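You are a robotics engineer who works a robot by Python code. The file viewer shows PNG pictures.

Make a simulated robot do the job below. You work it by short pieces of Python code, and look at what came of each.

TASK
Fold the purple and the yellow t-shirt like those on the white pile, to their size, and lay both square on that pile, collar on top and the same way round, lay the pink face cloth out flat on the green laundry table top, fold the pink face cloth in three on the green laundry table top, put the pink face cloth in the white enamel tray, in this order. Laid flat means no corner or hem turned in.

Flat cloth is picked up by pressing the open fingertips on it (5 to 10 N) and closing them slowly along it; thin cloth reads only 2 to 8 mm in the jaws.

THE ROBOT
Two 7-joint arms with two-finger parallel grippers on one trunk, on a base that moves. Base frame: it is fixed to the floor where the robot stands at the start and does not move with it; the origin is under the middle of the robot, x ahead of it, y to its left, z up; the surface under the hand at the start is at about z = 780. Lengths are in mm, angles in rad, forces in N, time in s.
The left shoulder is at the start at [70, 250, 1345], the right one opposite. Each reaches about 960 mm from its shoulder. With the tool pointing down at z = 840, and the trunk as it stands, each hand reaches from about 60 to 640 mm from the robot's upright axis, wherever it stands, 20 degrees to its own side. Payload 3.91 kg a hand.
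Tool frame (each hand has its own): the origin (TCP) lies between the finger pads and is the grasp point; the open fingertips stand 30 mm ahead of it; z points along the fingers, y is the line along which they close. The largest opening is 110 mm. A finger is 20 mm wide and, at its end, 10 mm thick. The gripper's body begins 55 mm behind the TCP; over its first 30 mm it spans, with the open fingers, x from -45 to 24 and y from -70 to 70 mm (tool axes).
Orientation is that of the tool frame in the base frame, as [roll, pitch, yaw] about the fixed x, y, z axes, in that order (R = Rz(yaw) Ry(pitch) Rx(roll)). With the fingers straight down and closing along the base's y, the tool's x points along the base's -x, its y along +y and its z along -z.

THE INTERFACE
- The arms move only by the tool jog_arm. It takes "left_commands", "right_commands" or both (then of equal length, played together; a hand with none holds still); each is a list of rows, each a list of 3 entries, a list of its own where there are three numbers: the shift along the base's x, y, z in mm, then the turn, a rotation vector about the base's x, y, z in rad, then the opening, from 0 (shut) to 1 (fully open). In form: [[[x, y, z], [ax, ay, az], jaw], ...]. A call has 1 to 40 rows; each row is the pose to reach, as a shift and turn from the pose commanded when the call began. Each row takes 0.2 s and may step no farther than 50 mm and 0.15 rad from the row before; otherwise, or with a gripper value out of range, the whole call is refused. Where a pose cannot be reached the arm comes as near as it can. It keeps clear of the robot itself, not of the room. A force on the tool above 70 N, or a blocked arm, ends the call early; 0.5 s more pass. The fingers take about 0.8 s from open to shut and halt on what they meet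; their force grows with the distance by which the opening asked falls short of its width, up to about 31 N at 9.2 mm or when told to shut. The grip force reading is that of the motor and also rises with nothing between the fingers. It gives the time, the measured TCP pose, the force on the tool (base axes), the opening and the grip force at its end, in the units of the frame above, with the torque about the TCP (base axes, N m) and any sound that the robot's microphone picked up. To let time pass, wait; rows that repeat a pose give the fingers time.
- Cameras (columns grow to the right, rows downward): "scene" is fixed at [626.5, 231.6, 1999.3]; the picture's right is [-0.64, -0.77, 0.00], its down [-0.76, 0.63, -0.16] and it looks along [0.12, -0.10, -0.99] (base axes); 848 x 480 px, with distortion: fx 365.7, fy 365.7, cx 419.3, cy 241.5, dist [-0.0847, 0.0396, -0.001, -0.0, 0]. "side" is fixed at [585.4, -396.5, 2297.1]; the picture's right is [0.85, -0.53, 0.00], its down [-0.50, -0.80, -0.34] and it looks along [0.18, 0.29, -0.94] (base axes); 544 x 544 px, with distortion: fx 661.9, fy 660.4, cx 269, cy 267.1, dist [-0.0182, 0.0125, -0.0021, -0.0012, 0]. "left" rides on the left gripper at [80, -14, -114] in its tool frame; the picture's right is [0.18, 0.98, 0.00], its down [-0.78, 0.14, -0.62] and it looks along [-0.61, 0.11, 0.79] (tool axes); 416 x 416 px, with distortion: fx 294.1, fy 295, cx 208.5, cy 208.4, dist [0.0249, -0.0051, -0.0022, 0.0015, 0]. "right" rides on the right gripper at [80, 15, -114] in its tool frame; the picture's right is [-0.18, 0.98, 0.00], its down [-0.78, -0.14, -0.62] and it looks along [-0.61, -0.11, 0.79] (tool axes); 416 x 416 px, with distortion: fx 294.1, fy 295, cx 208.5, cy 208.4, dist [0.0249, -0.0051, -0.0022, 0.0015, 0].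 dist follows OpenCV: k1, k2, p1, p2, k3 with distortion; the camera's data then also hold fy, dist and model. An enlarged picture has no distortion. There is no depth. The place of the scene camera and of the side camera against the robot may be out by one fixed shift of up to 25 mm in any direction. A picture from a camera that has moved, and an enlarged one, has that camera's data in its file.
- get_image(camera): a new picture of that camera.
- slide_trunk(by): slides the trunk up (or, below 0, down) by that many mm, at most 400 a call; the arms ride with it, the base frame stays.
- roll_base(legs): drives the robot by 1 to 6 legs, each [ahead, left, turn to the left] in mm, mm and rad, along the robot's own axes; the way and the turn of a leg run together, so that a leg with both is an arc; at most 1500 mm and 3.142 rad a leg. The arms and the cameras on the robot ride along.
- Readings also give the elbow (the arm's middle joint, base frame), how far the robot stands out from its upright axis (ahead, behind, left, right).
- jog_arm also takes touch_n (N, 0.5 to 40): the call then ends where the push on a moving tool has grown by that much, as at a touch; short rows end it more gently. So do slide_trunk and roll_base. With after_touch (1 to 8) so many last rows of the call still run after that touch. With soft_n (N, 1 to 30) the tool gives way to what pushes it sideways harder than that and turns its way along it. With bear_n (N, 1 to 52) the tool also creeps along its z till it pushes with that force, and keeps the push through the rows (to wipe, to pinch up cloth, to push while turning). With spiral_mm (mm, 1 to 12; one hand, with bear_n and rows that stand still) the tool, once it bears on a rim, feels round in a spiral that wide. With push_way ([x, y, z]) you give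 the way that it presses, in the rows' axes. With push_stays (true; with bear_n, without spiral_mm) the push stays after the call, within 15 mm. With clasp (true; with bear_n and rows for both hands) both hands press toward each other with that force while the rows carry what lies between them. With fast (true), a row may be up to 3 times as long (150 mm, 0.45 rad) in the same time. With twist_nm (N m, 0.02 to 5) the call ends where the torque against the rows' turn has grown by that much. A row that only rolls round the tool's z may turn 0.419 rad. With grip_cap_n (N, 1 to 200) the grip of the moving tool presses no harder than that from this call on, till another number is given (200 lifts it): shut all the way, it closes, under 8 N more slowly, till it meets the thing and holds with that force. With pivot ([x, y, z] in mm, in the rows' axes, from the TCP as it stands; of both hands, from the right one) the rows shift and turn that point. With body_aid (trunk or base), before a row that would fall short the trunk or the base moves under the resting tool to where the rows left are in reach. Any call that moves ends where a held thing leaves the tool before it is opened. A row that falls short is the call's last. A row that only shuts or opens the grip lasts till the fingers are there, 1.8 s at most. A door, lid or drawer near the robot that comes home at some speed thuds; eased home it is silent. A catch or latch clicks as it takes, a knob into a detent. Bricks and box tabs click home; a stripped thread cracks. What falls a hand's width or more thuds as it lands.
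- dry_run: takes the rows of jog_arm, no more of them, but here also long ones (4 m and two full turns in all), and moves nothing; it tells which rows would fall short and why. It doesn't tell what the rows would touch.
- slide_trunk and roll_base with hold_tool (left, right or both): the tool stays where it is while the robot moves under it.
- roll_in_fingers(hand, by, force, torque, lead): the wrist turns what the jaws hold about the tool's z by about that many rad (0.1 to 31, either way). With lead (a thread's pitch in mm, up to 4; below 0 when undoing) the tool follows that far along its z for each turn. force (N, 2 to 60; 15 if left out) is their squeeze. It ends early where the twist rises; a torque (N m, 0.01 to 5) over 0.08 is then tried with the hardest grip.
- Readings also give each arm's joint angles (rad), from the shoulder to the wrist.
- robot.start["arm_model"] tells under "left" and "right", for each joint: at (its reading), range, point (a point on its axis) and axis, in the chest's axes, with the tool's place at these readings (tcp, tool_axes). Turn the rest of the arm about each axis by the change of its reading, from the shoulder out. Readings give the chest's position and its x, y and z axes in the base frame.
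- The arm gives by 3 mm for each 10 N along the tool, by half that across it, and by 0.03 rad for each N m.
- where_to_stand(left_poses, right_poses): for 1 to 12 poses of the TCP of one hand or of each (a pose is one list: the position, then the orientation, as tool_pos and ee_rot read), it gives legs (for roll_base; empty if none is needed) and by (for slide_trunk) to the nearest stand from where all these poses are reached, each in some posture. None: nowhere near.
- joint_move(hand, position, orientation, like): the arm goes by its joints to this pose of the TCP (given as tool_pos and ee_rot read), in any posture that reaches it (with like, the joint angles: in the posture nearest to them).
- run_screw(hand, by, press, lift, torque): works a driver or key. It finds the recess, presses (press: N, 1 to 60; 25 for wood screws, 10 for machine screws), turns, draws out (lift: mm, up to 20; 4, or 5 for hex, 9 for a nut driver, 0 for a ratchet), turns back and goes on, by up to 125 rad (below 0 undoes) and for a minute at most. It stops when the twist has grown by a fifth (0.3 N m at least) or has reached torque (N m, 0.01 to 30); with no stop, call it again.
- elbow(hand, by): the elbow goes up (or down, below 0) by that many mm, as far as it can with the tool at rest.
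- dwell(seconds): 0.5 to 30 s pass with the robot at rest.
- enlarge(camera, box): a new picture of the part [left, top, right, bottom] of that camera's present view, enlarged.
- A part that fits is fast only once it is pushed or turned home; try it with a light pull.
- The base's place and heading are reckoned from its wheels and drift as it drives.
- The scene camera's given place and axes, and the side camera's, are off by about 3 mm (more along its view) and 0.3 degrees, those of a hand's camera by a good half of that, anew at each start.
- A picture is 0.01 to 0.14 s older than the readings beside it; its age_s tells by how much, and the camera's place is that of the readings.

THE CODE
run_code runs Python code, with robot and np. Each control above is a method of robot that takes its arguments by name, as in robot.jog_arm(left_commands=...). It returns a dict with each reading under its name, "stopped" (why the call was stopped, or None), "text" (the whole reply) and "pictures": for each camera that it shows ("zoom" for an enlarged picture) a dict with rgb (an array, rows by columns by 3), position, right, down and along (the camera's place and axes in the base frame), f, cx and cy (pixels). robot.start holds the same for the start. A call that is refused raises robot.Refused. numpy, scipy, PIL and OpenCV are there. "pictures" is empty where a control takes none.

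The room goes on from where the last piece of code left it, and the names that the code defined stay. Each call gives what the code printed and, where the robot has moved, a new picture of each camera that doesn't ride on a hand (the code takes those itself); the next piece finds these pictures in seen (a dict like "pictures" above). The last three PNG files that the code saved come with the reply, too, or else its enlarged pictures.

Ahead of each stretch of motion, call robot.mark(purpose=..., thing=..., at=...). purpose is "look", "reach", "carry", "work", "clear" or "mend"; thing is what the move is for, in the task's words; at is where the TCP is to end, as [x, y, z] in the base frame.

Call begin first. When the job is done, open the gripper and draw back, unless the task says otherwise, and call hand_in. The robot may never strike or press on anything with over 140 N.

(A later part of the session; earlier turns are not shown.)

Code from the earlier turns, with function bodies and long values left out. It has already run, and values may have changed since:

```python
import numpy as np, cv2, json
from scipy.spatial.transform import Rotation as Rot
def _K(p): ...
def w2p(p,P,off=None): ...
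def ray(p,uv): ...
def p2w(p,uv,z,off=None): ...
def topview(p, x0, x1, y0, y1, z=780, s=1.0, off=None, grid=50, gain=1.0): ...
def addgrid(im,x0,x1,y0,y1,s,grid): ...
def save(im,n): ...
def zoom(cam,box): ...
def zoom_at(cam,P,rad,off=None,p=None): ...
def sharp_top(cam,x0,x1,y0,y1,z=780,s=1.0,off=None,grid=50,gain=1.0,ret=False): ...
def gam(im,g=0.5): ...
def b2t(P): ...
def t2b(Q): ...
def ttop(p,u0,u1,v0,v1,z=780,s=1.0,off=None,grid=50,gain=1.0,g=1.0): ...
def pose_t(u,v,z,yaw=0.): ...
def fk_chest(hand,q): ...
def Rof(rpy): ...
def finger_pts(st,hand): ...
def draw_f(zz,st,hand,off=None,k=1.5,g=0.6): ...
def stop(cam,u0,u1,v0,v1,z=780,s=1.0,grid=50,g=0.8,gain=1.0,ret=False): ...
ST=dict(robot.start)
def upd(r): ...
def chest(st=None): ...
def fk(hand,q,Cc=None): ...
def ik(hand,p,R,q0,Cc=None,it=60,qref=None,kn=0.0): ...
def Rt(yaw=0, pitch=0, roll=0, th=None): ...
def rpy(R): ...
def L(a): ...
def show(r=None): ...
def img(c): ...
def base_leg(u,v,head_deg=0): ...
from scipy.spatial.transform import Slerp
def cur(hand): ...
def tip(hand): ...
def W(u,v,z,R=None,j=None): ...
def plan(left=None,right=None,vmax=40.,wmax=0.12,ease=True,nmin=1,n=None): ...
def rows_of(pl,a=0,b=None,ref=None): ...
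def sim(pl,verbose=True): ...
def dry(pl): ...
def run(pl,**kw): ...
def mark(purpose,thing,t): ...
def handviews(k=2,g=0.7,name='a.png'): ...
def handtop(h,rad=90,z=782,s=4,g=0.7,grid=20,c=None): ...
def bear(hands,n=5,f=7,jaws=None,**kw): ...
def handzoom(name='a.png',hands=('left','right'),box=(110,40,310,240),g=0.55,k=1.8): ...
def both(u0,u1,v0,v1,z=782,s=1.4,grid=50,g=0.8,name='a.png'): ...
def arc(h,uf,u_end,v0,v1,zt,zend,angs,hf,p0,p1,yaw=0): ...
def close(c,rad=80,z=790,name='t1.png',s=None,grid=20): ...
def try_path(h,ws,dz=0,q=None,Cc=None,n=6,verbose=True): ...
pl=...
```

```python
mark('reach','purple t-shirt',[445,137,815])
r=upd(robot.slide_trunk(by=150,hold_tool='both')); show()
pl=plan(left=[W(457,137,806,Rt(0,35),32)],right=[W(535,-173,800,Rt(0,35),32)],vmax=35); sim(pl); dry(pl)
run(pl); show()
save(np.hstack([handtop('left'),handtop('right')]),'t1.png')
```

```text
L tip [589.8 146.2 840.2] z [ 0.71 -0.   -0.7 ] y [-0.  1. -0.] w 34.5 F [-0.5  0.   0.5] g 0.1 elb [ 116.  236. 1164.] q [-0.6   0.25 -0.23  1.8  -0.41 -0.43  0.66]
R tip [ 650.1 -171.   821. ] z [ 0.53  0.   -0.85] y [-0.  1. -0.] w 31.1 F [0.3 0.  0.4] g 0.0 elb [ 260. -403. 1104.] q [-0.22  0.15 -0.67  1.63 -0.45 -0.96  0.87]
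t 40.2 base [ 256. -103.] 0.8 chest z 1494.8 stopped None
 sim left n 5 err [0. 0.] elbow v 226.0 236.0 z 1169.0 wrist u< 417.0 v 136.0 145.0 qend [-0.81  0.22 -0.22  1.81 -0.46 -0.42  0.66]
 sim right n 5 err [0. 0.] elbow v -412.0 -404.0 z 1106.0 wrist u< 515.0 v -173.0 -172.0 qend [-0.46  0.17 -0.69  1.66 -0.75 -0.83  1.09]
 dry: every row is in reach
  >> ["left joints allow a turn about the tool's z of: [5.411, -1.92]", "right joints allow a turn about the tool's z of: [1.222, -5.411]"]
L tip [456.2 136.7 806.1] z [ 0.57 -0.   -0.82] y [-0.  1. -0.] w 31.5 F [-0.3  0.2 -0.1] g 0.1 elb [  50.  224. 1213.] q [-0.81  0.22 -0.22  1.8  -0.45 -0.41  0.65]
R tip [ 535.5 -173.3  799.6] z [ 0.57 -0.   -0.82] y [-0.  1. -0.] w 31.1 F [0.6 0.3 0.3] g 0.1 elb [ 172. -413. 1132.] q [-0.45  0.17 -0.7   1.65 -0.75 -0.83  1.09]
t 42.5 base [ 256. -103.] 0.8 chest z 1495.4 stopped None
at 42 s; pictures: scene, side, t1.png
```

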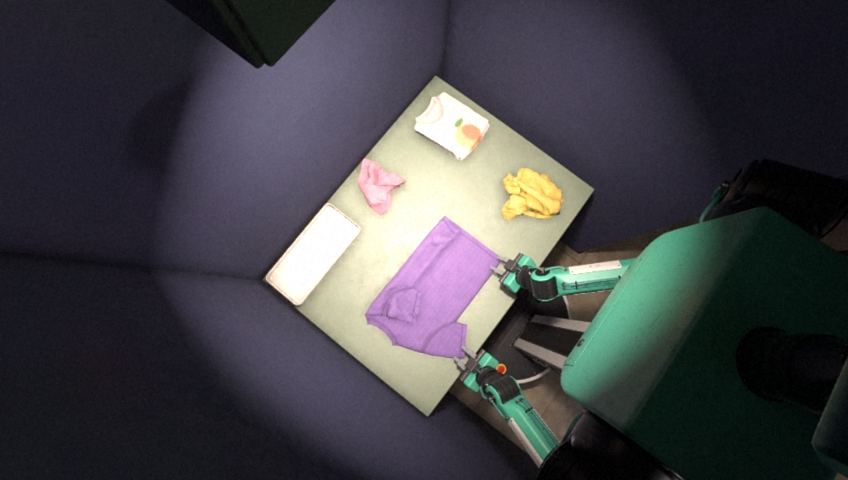

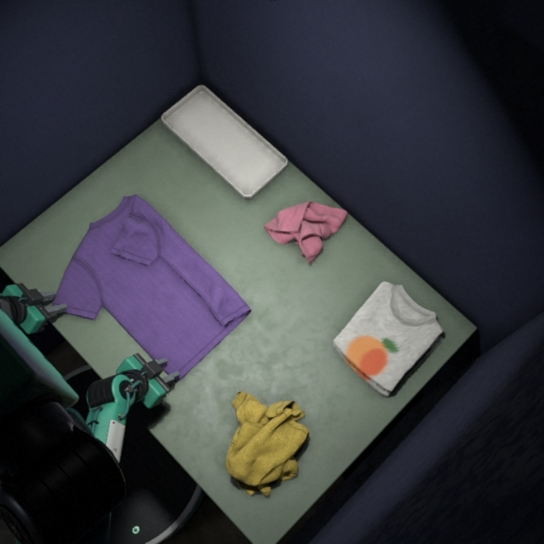

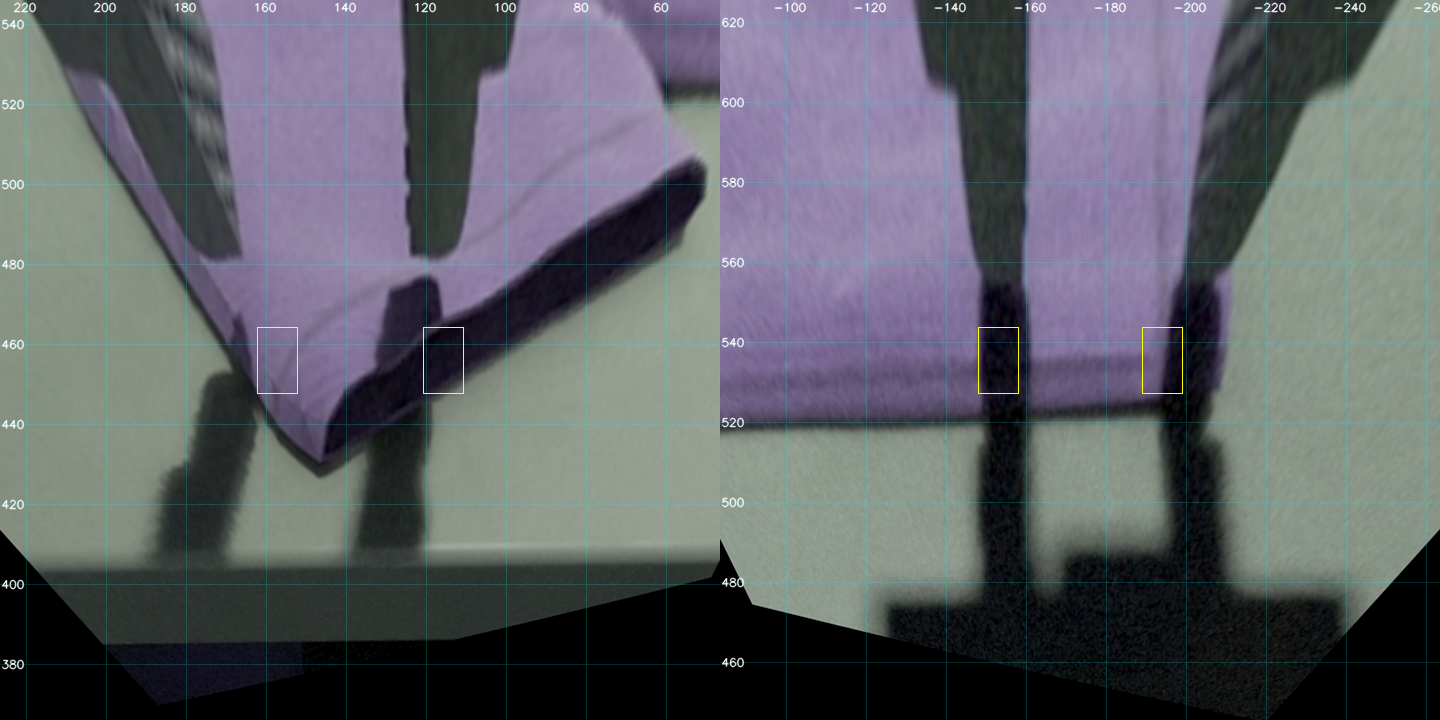

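```python
pl=plan(left=[W(465,139,793,Rt(0,35))],right=[W(541,-175,788,Rt(0,35))],vmax=12); run(pl)
r=bear(['left','right'],n=5,push_way=[0,0,-1]); show()
save(np.hstack([handtop('left',rad=60,s=6),handtop('right',rad=60,s=6)]),'t1.png')
```

```text
>> ["left joints allow a turn about the tool's z of: [5.411, -1.92]", "right joints allow a turn about the tool's z of: [1.047, -5.411]"]
L tip [465.2 139.2 788.9] z [ 0.57  0.   -0.82] y [-0.  1.  0.] w 31.3 F [-0.3  0.6  7. ] g 0.1 elb [  61.  220. 1201.] q [-0.77  0.21 -0.22  1.74 -0.45 -0.39  0.65]
R tip [ 541.1 -174.9  786.5] z [ 0.58  0.   -0.81] y [-0.  1. -0.] w 31.3 F [ 0.8 -0.4  6.4] g 0.1 elb [ 177. -409. 1129.] q [-0.44  0.16 -0.69  1.6  -0.77 -0.79  1.12]
t 44.5 base [ 256. -103.] 0.8 chest z 1495.5 stopped None
at 45 s; pictures: scene, side, t1.png
```

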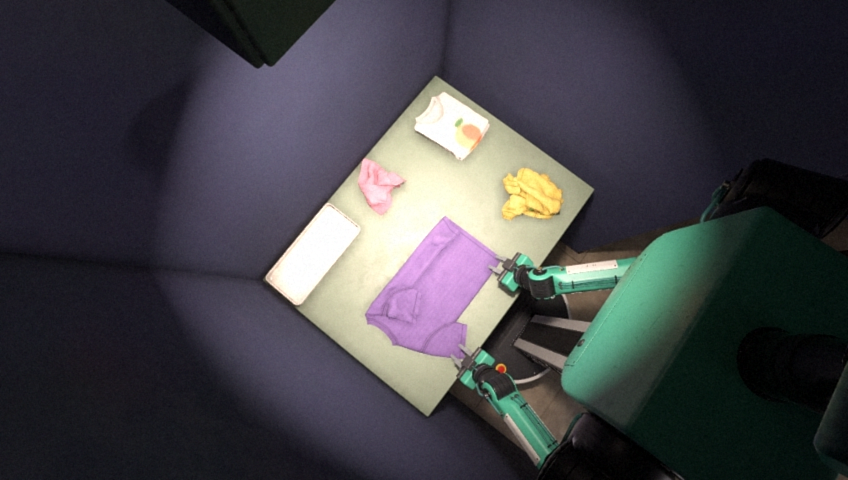

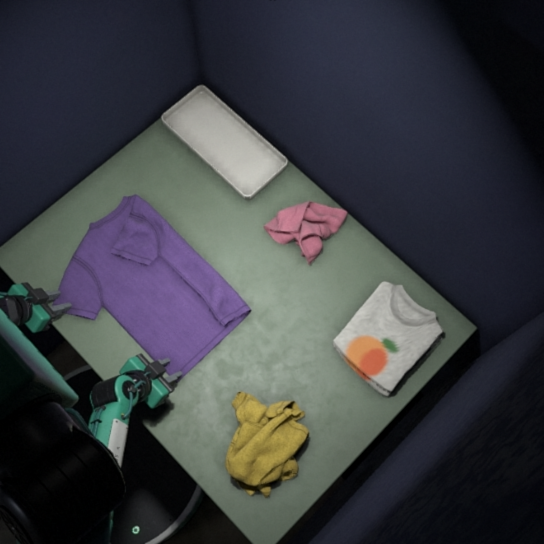

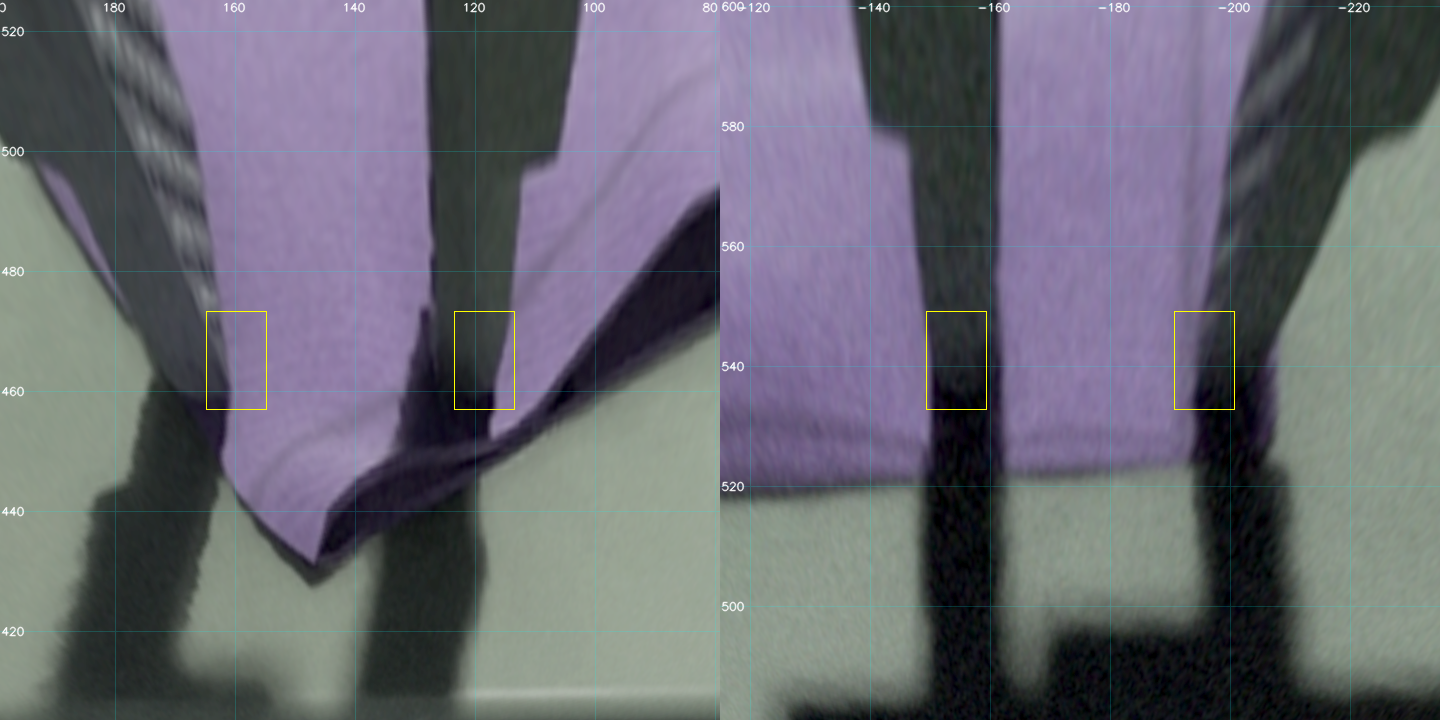

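```python
mark('work','purple t-shirt',[450,139,812])
r=bear(['left','right'],jaws=[22,12,0,0],push_way=[0,0,-1]); show()
handzoom(name='t2.png',box=(100,20,316,236)); both(400,820,-240,320,s=1.4,name='t1.png')
```

```text
L tip [465.2 138.7 789.1] z [ 0.58 -0.   -0.82] y [ 0.  1. -0.] w 3.0 F [ 0.3 -0.6  6.7] g 5.0 elb [  61.  221. 1201.] q [-0.77  0.21 -0.22  1.74 -0.44 -0.39  0.65]
R tip [ 540.8 -174.6  786.2] z [ 0.58  0.   -0.81] y [0. 1. 0.] w 3.7 F [0.9 0.8 8. ] g 7.0 elb [ 177. -408. 1129.] q [-0.44  0.16 -0.68  1.6  -0.77 -0.79  1.12]
t 50.8 base [ 256. -103.] 0.8 chest z 1495.4 stopped None
at 51 s; pictures: scene, side, t2.png, t1.png
```

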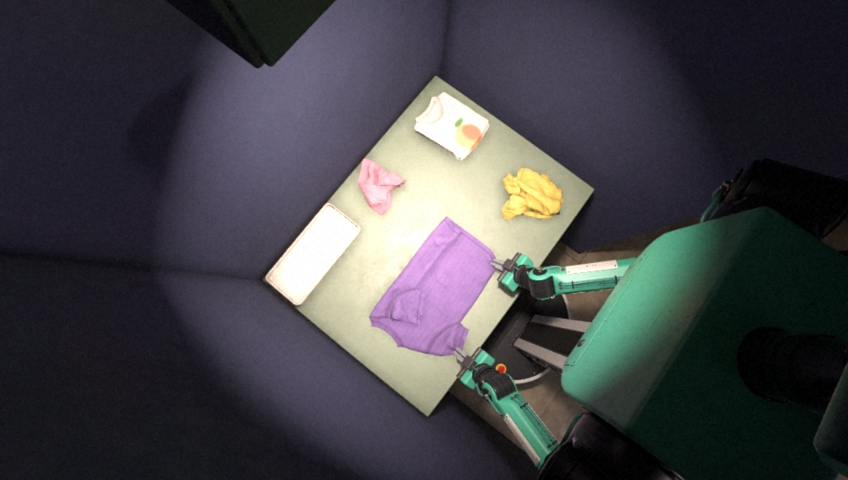

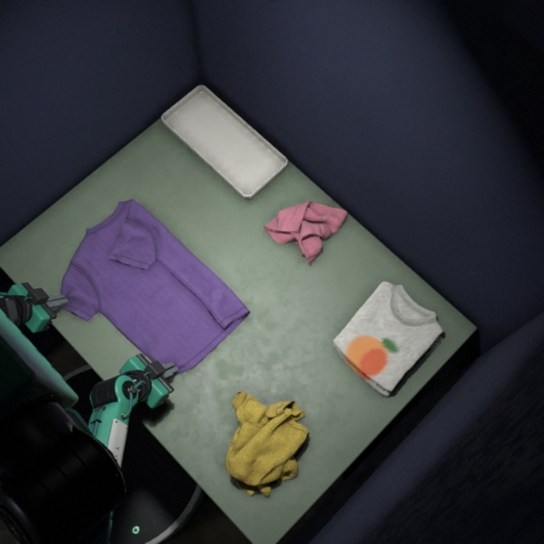

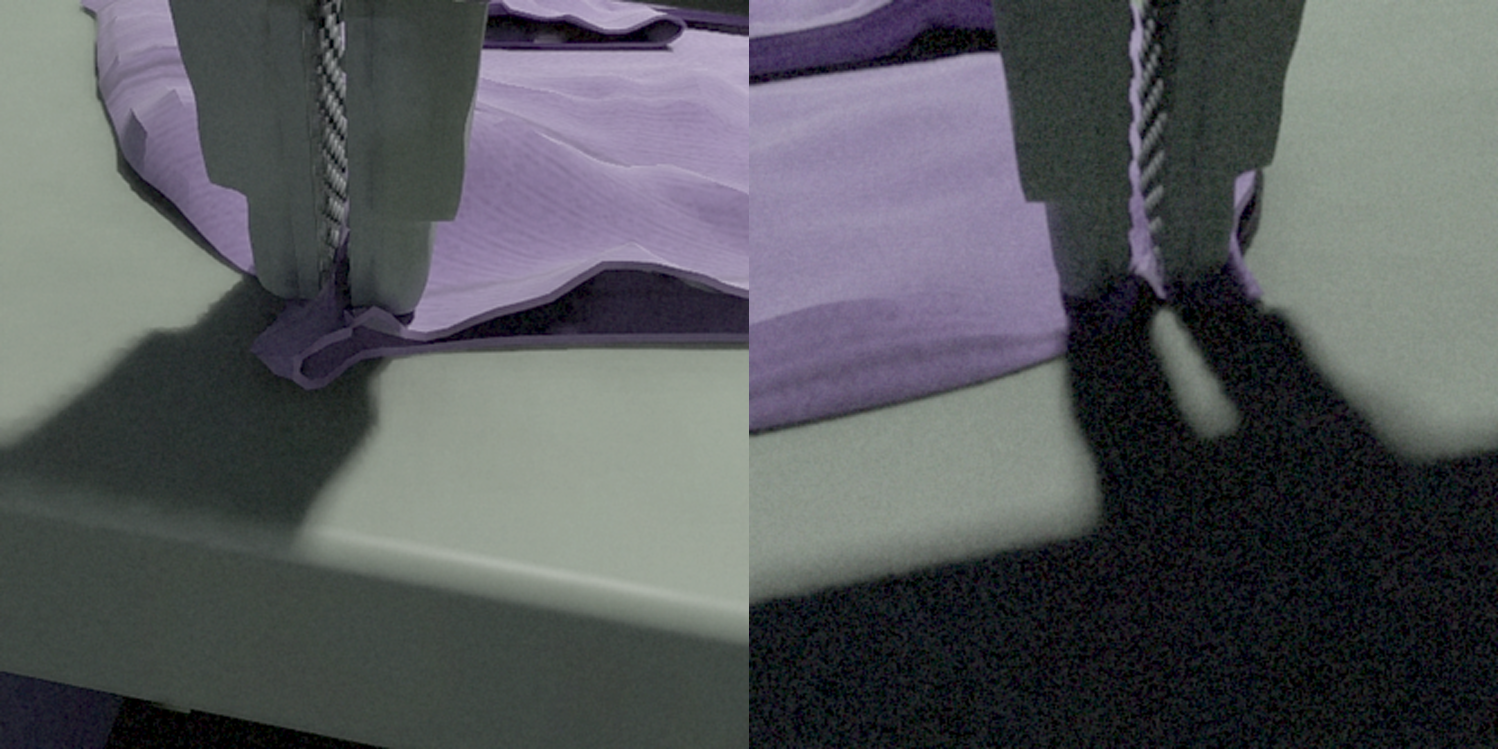

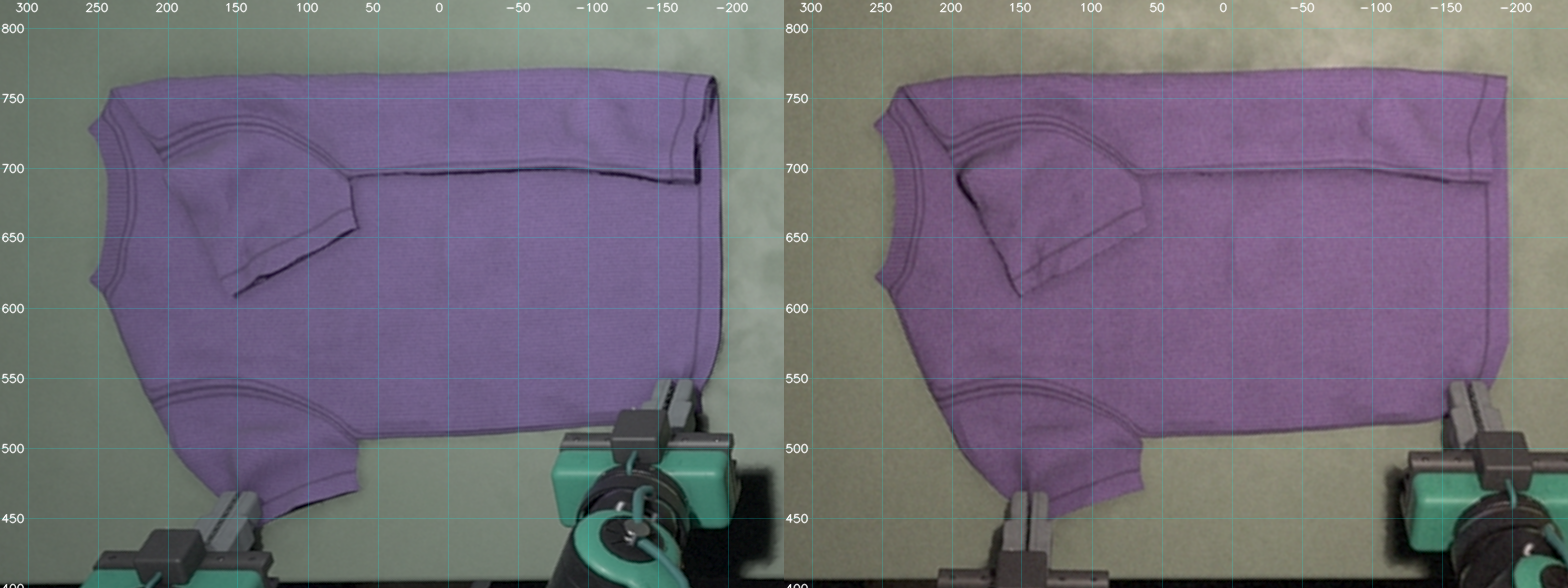

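```python
mark('work','purple t-shirt',[680,146,835])
wl=[W(472,139,815,Rt(0,28)),W(510,142,852,Rt(0,12)),W(565,145,870,Rt(0,-6)),W(620,146,858,Rt(0,-24)),W(652,146,832,Rt(0,-36)),W(664,146,814,Rt(0,-42))]
wr=[W(544,-174,797,Rt(0,28)),W(556,-172,808,Rt(0,12)),W(572,-170,814,Rt(0,-6)),W(586,-169,814,Rt(0,-24)),W(594,-169,811,Rt(0,-36)),W(598,-169,808,Rt(0,-42))]
pl=plan(left=wl,right=wr,vmax=22); sim(pl); t=dry(pl)
if 'every row' in t:
    run(pl); show()
    handzoom(name='t2.png',box=(40,0,376,336)); both(400,820,-240,320,s=1.4,name='t1.png')
```

```text
sim left n 15 err [0.02 0.  ] elbow v 209.0 299.0 z 1114.0 wrist u< 808.0 v 139.0 146.0 qend [ 0.37  0.17 -0.43  0.88  0.47 -1.9   0.21]
 sim right n 15 err [0.02 0.  ] elbow v -412.0 -316.0 z 1096.0 wrist u< 742.0 v -174.0 -169.0 qend [ 0.23 -0.07 -0.44  1.    0.35 -1.9   0.44]
 dry: every row is in reach
  >> ["left joints allow a turn about the tool's z of: [3.316, -3.142]", "right joints allow a turn about the tool's z of: [0.873, -3.665]"]
L tip [665.3 146.6 811.9] z [-0.67  0.   -0.74] y [0. 1. 0.] w 3.0 F [-0.3 -1.  -0.1] g 4.3 elb [ 479.  207. 1132.] q [ 0.36  0.17 -0.41  0.89  0.45 -1.91  0.2 ]
R tip [ 598.3 -169.1  805.2] z [-0.67 -0.01 -0.74] y [-0.  1. -0.] w 3.7 F [-0.1  1.  -0.2] g 6.4 elb [ 435. -316. 1111.] q [ 0.22 -0.07 -0.44  1.    0.34 -1.91  0.44]
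t 54.7 base [ 256. -103.] 0.8 chest z 1495.0 stopped None
at 56 s; pictures: scene, side, t2.png, t1.png
```

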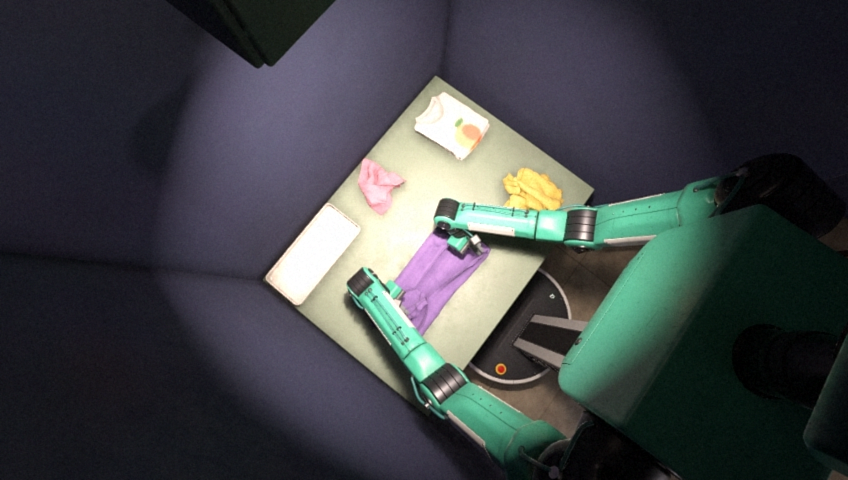

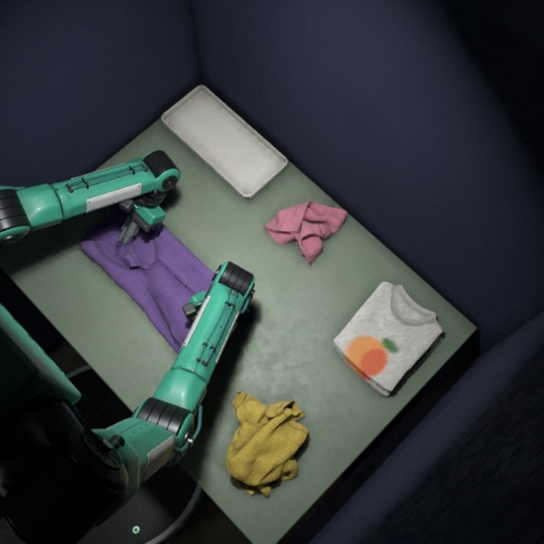

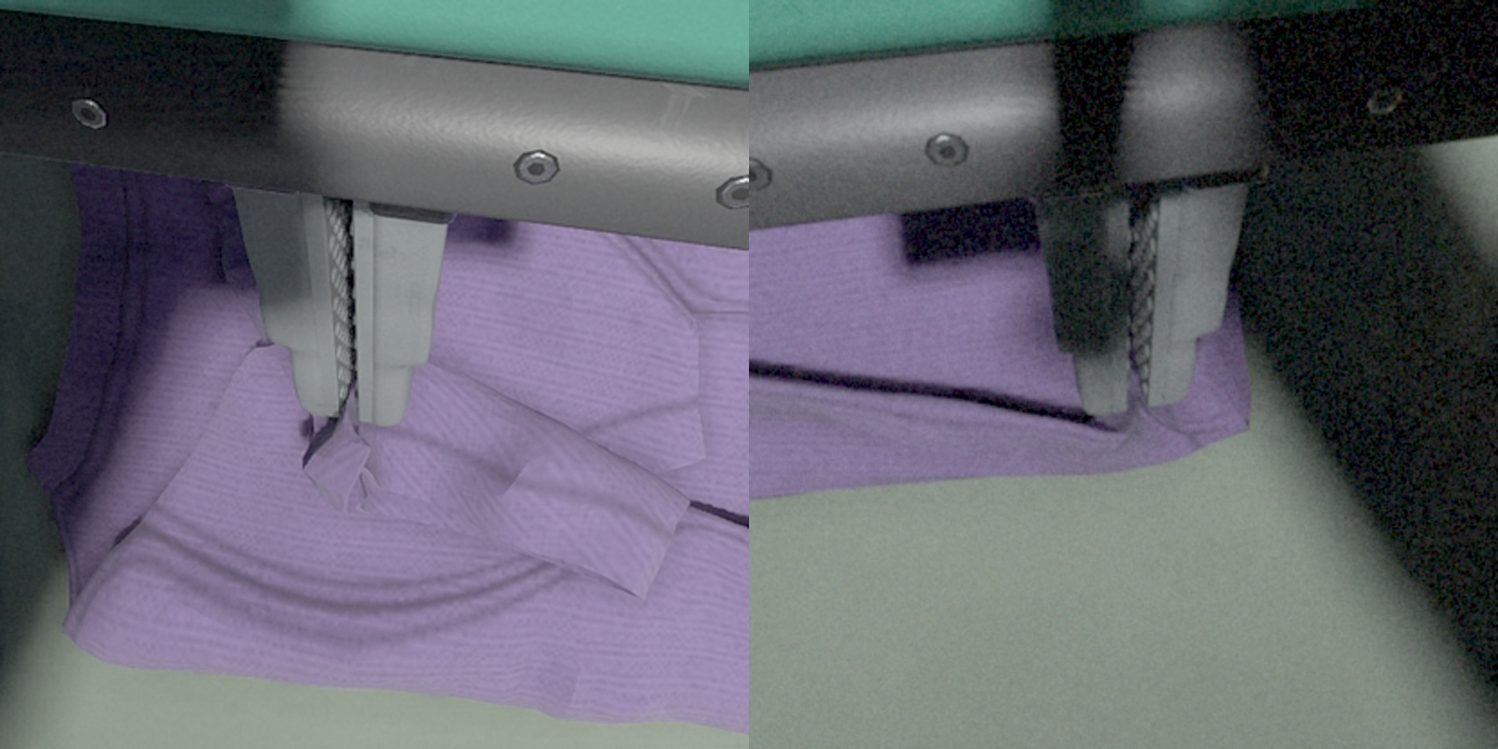

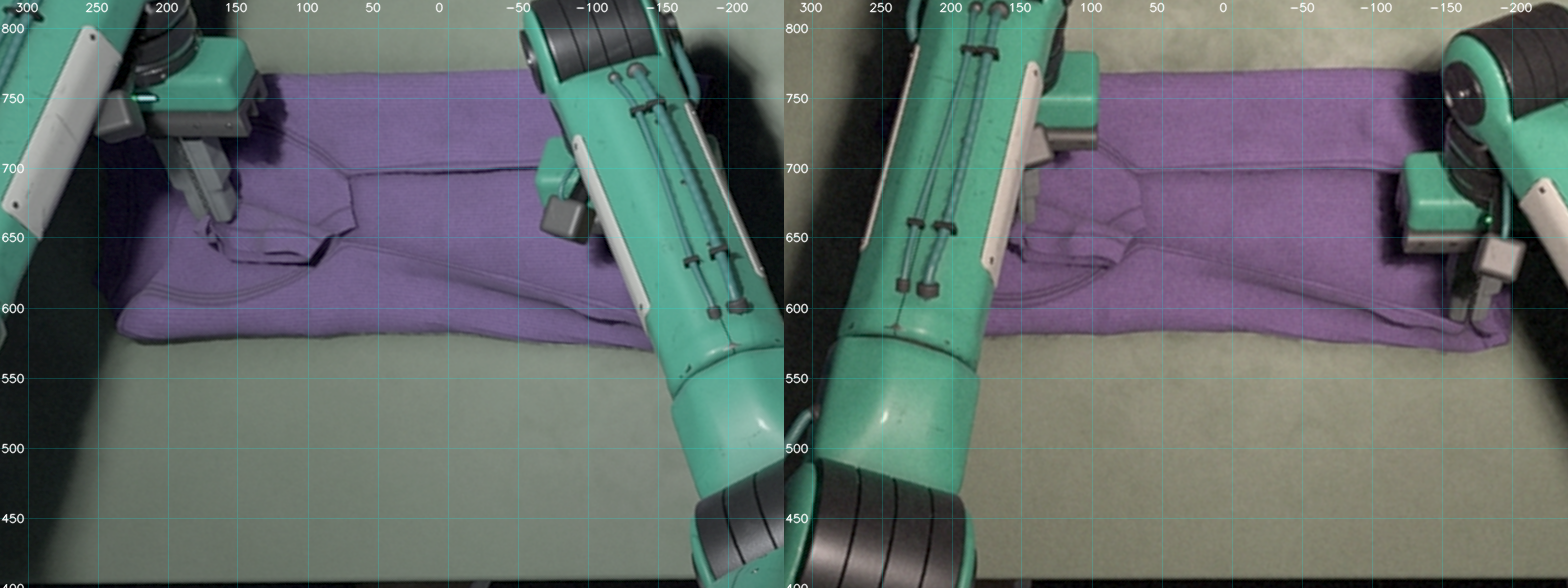

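```python
pl=plan(left=[W(682,146,816,Rt(0,-45))],right=[W(632,-169,807,Rt(0,-45))],vmax=14); sim(pl); t=dry(pl)
if 'every row' in t:
    run(pl); show()
    handzoom(name='t2.png',box=(40,0,376,336)); both(480,820,-240,320,s=1.8,name='t1.png')
```

```text
sim left n 4 err [0. 0.] elbow v 197.0 206.0 z 1134.0 wrist u< 835.0 v 146.0 146.0 qend [ 0.45  0.14 -0.41  0.75  0.45 -1.91  0.17]
 sim right n 4 err [0. 0.] elbow v -313.0 -303.0 z 1113.0 wrist u< 784.0 v -169.0 -168.0 qend [ 0.35 -0.1  -0.41  0.81  0.36 -1.89  0.4 ]
 dry: every row is in reach
  >> ["left joints allow a turn about the tool's z of: [3.316, -3.142]", "right joints allow a turn about the tool's z of: [0.698, -3.665]"]
L tip [681.5 146.  816.1] z [-0.71  0.   -0.71] y [0. 1. 0.] w 3.0 F [ 0.  -0.4 -0.4] g 3.8 elb [ 509.  196. 1145.] q [ 0.45  0.14 -0.41  0.75  0.45 -1.91  0.17]
R tip [ 631.5 -169.4  806.9] z [-0.7   0.01 -0.71] y [0.01 1.   0.  ] w 3.7 F [-0.4  0.5 -0.4] g 6.6 elb [ 478. -305. 1127.] q [ 0.34 -0.1  -0.41  0.82  0.36 -1.89  0.41]
t 57.0 base [ 256. -103.] 0.8 chest z 1495.0 stopped None
at 57 s; pictures: scene, side, t2.png, t1.png
```

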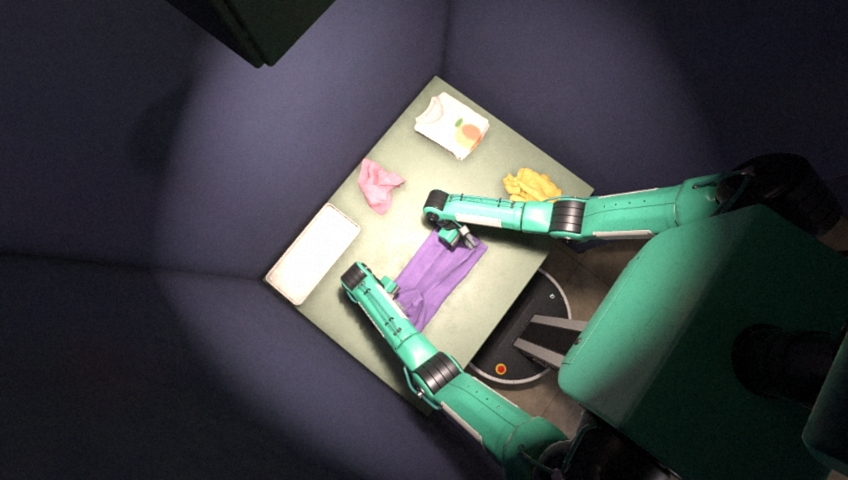

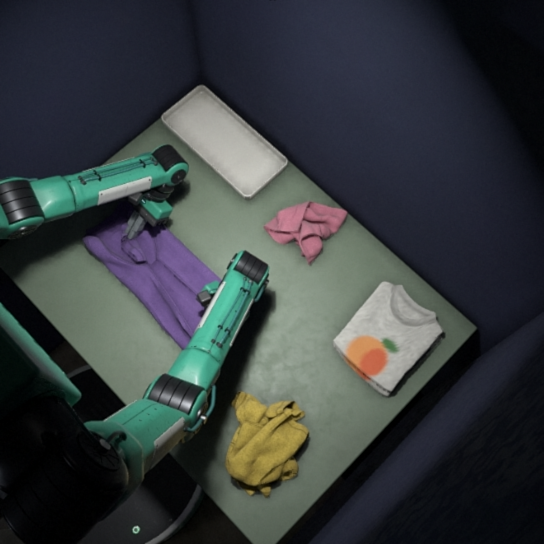

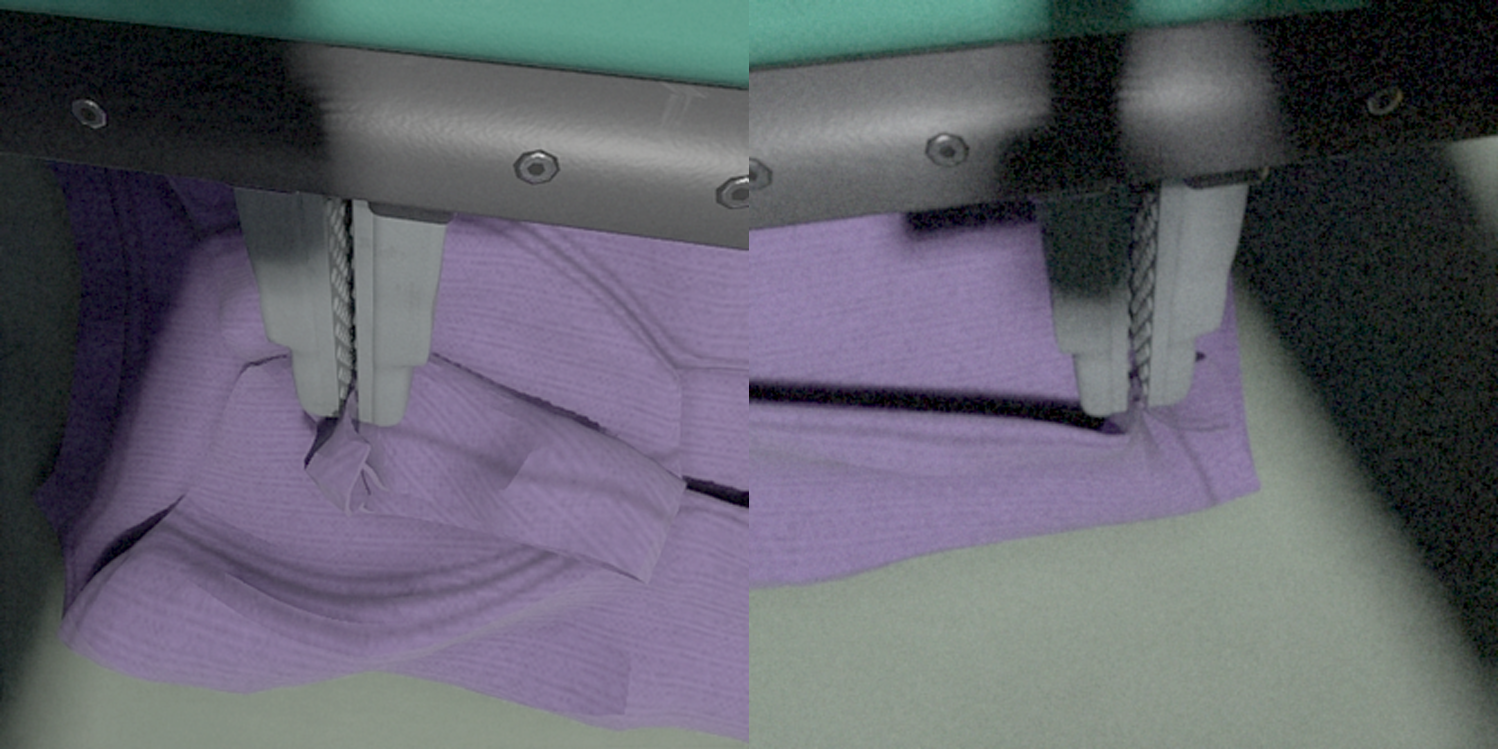

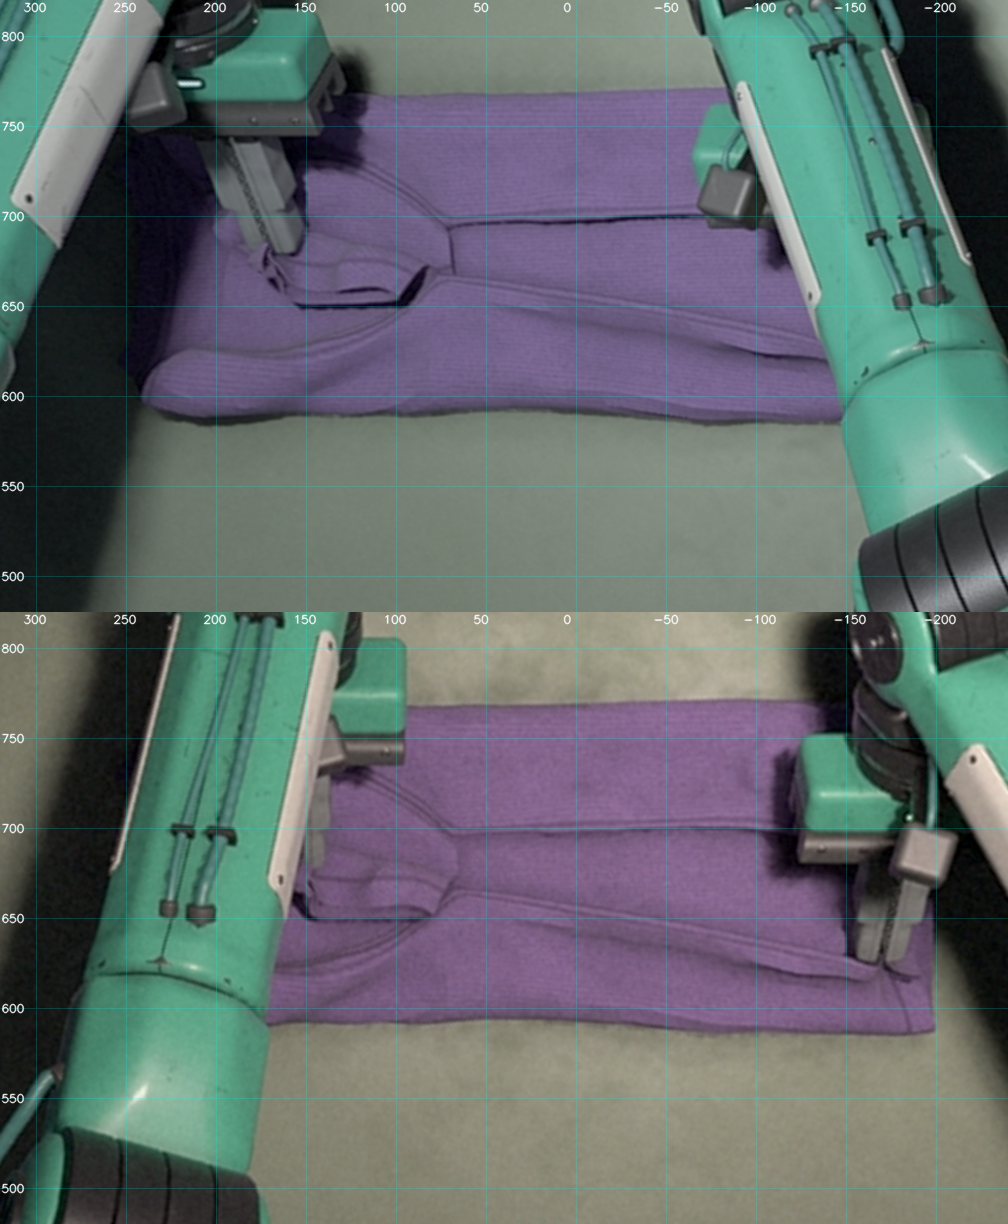

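```python
def hold_first(pl,j,n=1):
    for h in pl:
        tcp,rr,jj=pl[h]; p,R=cur(h); jh=j[h] if isinstance(j,dict) else j
        pl[h]=(np.r_[[p]*n,tcp],np.r_[[R]*n,rr],np.r_[[jh]*n,np.maximum(jj,jh)])
    return pl
mark('clear','purple t-shirt',[740,146,900])
pl=plan(left=[W(712,146,826,Rt(0,-38),34),W(745,146,880,Rt(0,-10),34)],right=[W(662,-169,817,Rt(0,-38),34),W(700,-200,865,Rt(0,-10),34)],vmax=30); sim(pl)
run(hold_first(pl,32)); show()
handviews(name='t2.png',k=1.8); both(520,820,-240,320,s=1.8,name='t1.png')
```

```text
sim left n 7 err [0.02 0.  ] elbow v 199.0 247.0 z 1122.0 wrist u< 844.0 v 146.0 147.0 qend [ 0.22  0.27 -0.36  1.44  0.38 -1.72  0.3 ]
 sim right n 7 err [0.02 0.  ] elbow v -369.0 -305.0 z 1103.0 wrist u< 794.0 v -200.0 -169.0 qend [ 0.15  0.06 -0.47  1.47  0.2  -1.72  0.49]
  >> ["left joints allow a turn about the tool's z of: [3.665, -2.269]", "right joints allow a turn about the tool's z of: [1.047, -4.014]"]
L tip [743.5 145.8 879.9] z [-0.18 -0.01 -0.98] y [-0.    1.   -0.01] w 35.0 F [-0.4 -0.  -0.2] g 0.0 elb [ 423.  245. 1121.] q [ 0.22  0.26 -0.36  1.44  0.38 -1.73  0.3 ]
R tip [ 699.1 -199.6  864.8] z [-0.18 -0.   -0.98] y [-0.  1. -0.] w 34.5 F [-0.  -0.2  0.2] g 0.0 elb [ 406. -368. 1103.] q [ 0.15  0.06 -0.48  1.46  0.2  -1.73  0.48]
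t 60.0 base [ 256. -103.] 0.8 chest z 1495.0 stopped None
at 60 s; pictures: scene, side, t2.png, t1.png
```

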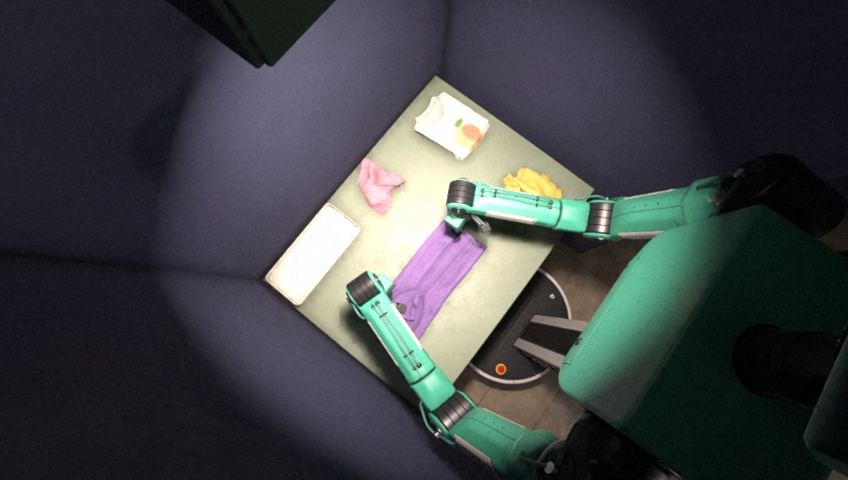

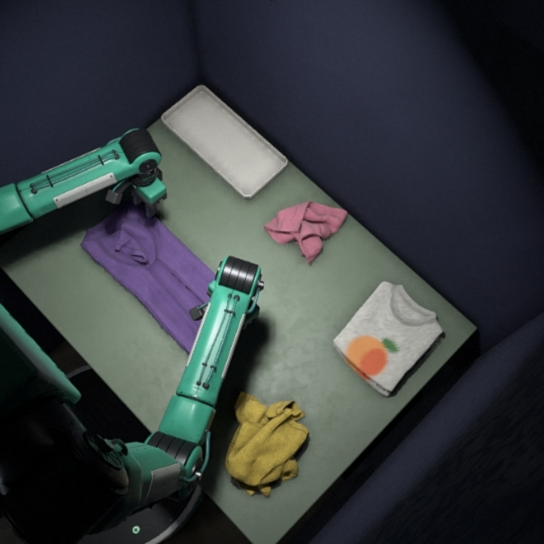

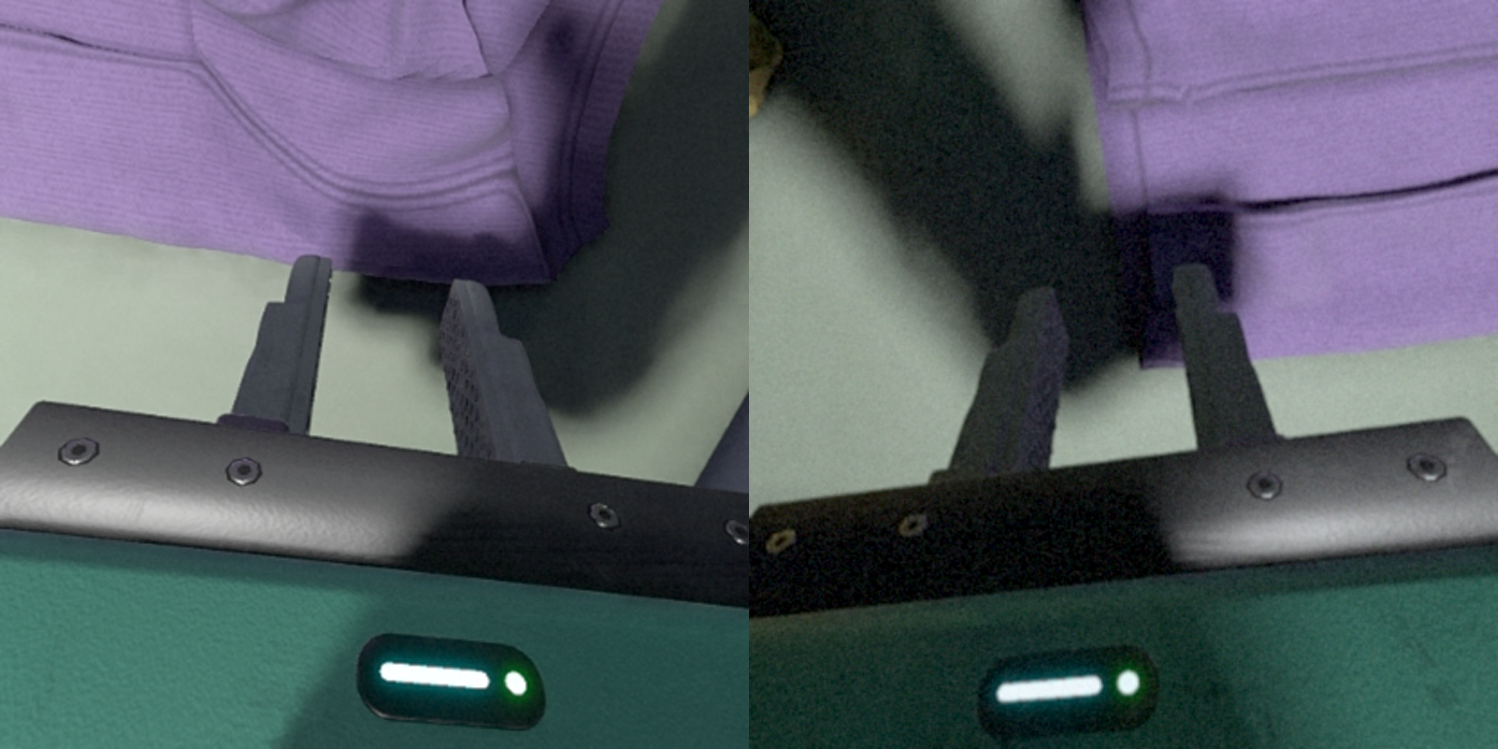

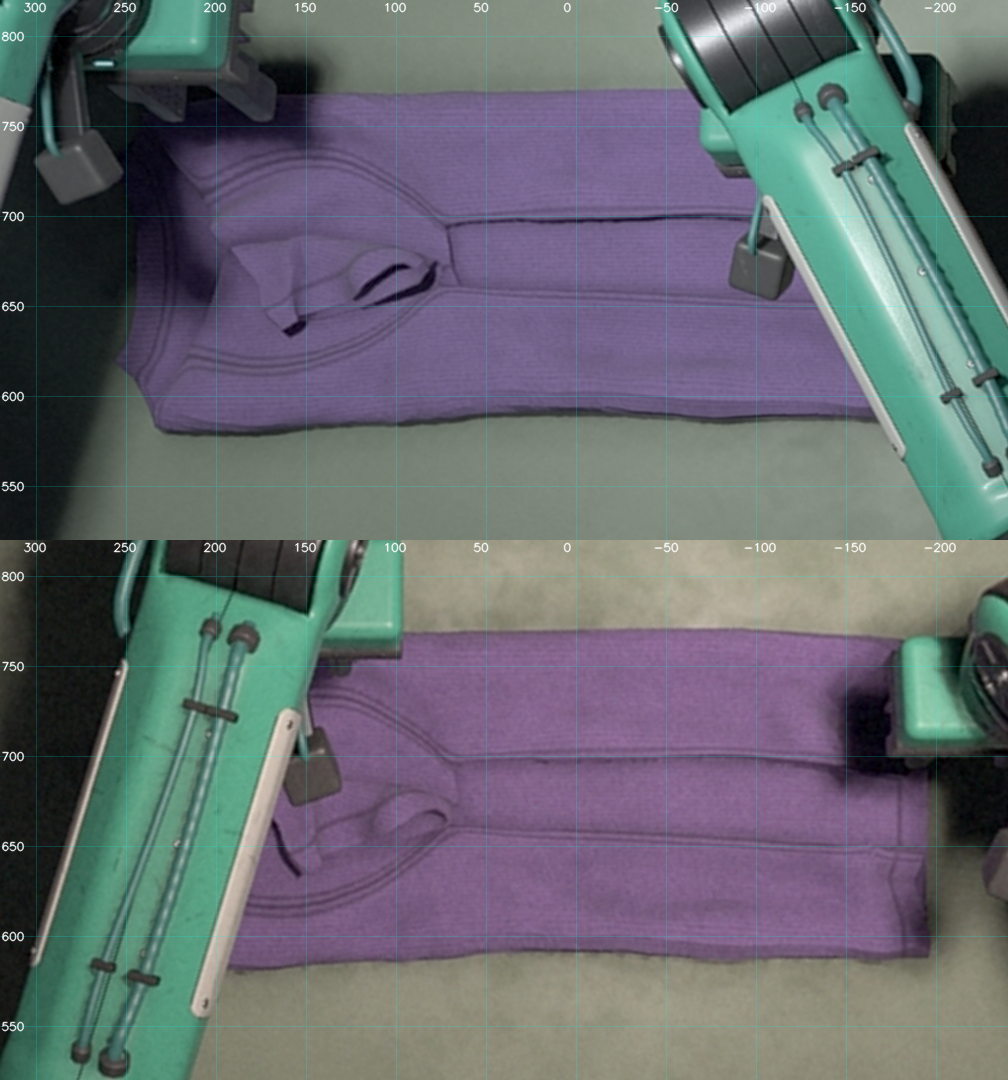

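```python
close((665,130),85,z=795)
```

```text
at 60 s; pictures: t1.png
```

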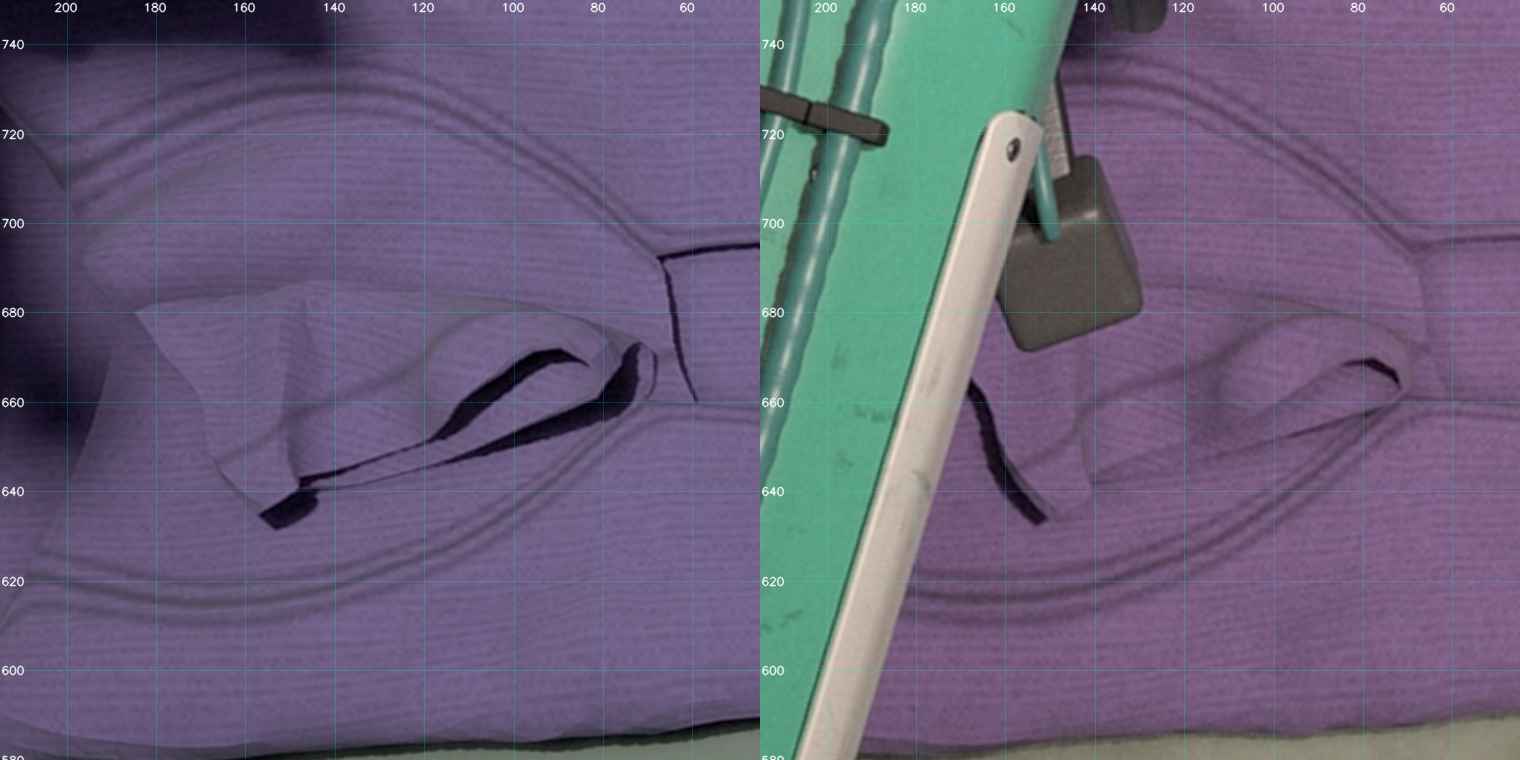

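```python
for h in ('left','right'):
    for sgn in (1,-1):
        rows=[[[0,0,0],[0,0,sgn*0.15*k],0.3] for k in range(1,25)]
        print(h,sgn,robot.dry_run(**{h+'_commands':rows})['text'][:330])
```

```text
left 1 left hand would fall short: row 22, 23, 24 (row 22: the arm would meet the robot's body; short by 0.0 mm and 0.105 rad; another posture of the arm reaches the last pose; with body_aid the robot looks for a place from which the rows are in reach)
left -1 every row is in reach
right 1 every row is in reach
right -1 right hand would fall short: row 20, 21, 22, 23, 24 (row 20: the arm would meet the robot's body; short by 0.0 mm and 0.175 rad; another posture of the arm reaches the last pose; with body_aid the robot looks for a place from which the rows are in reach)
at 60 s; pictures: scene, side
```

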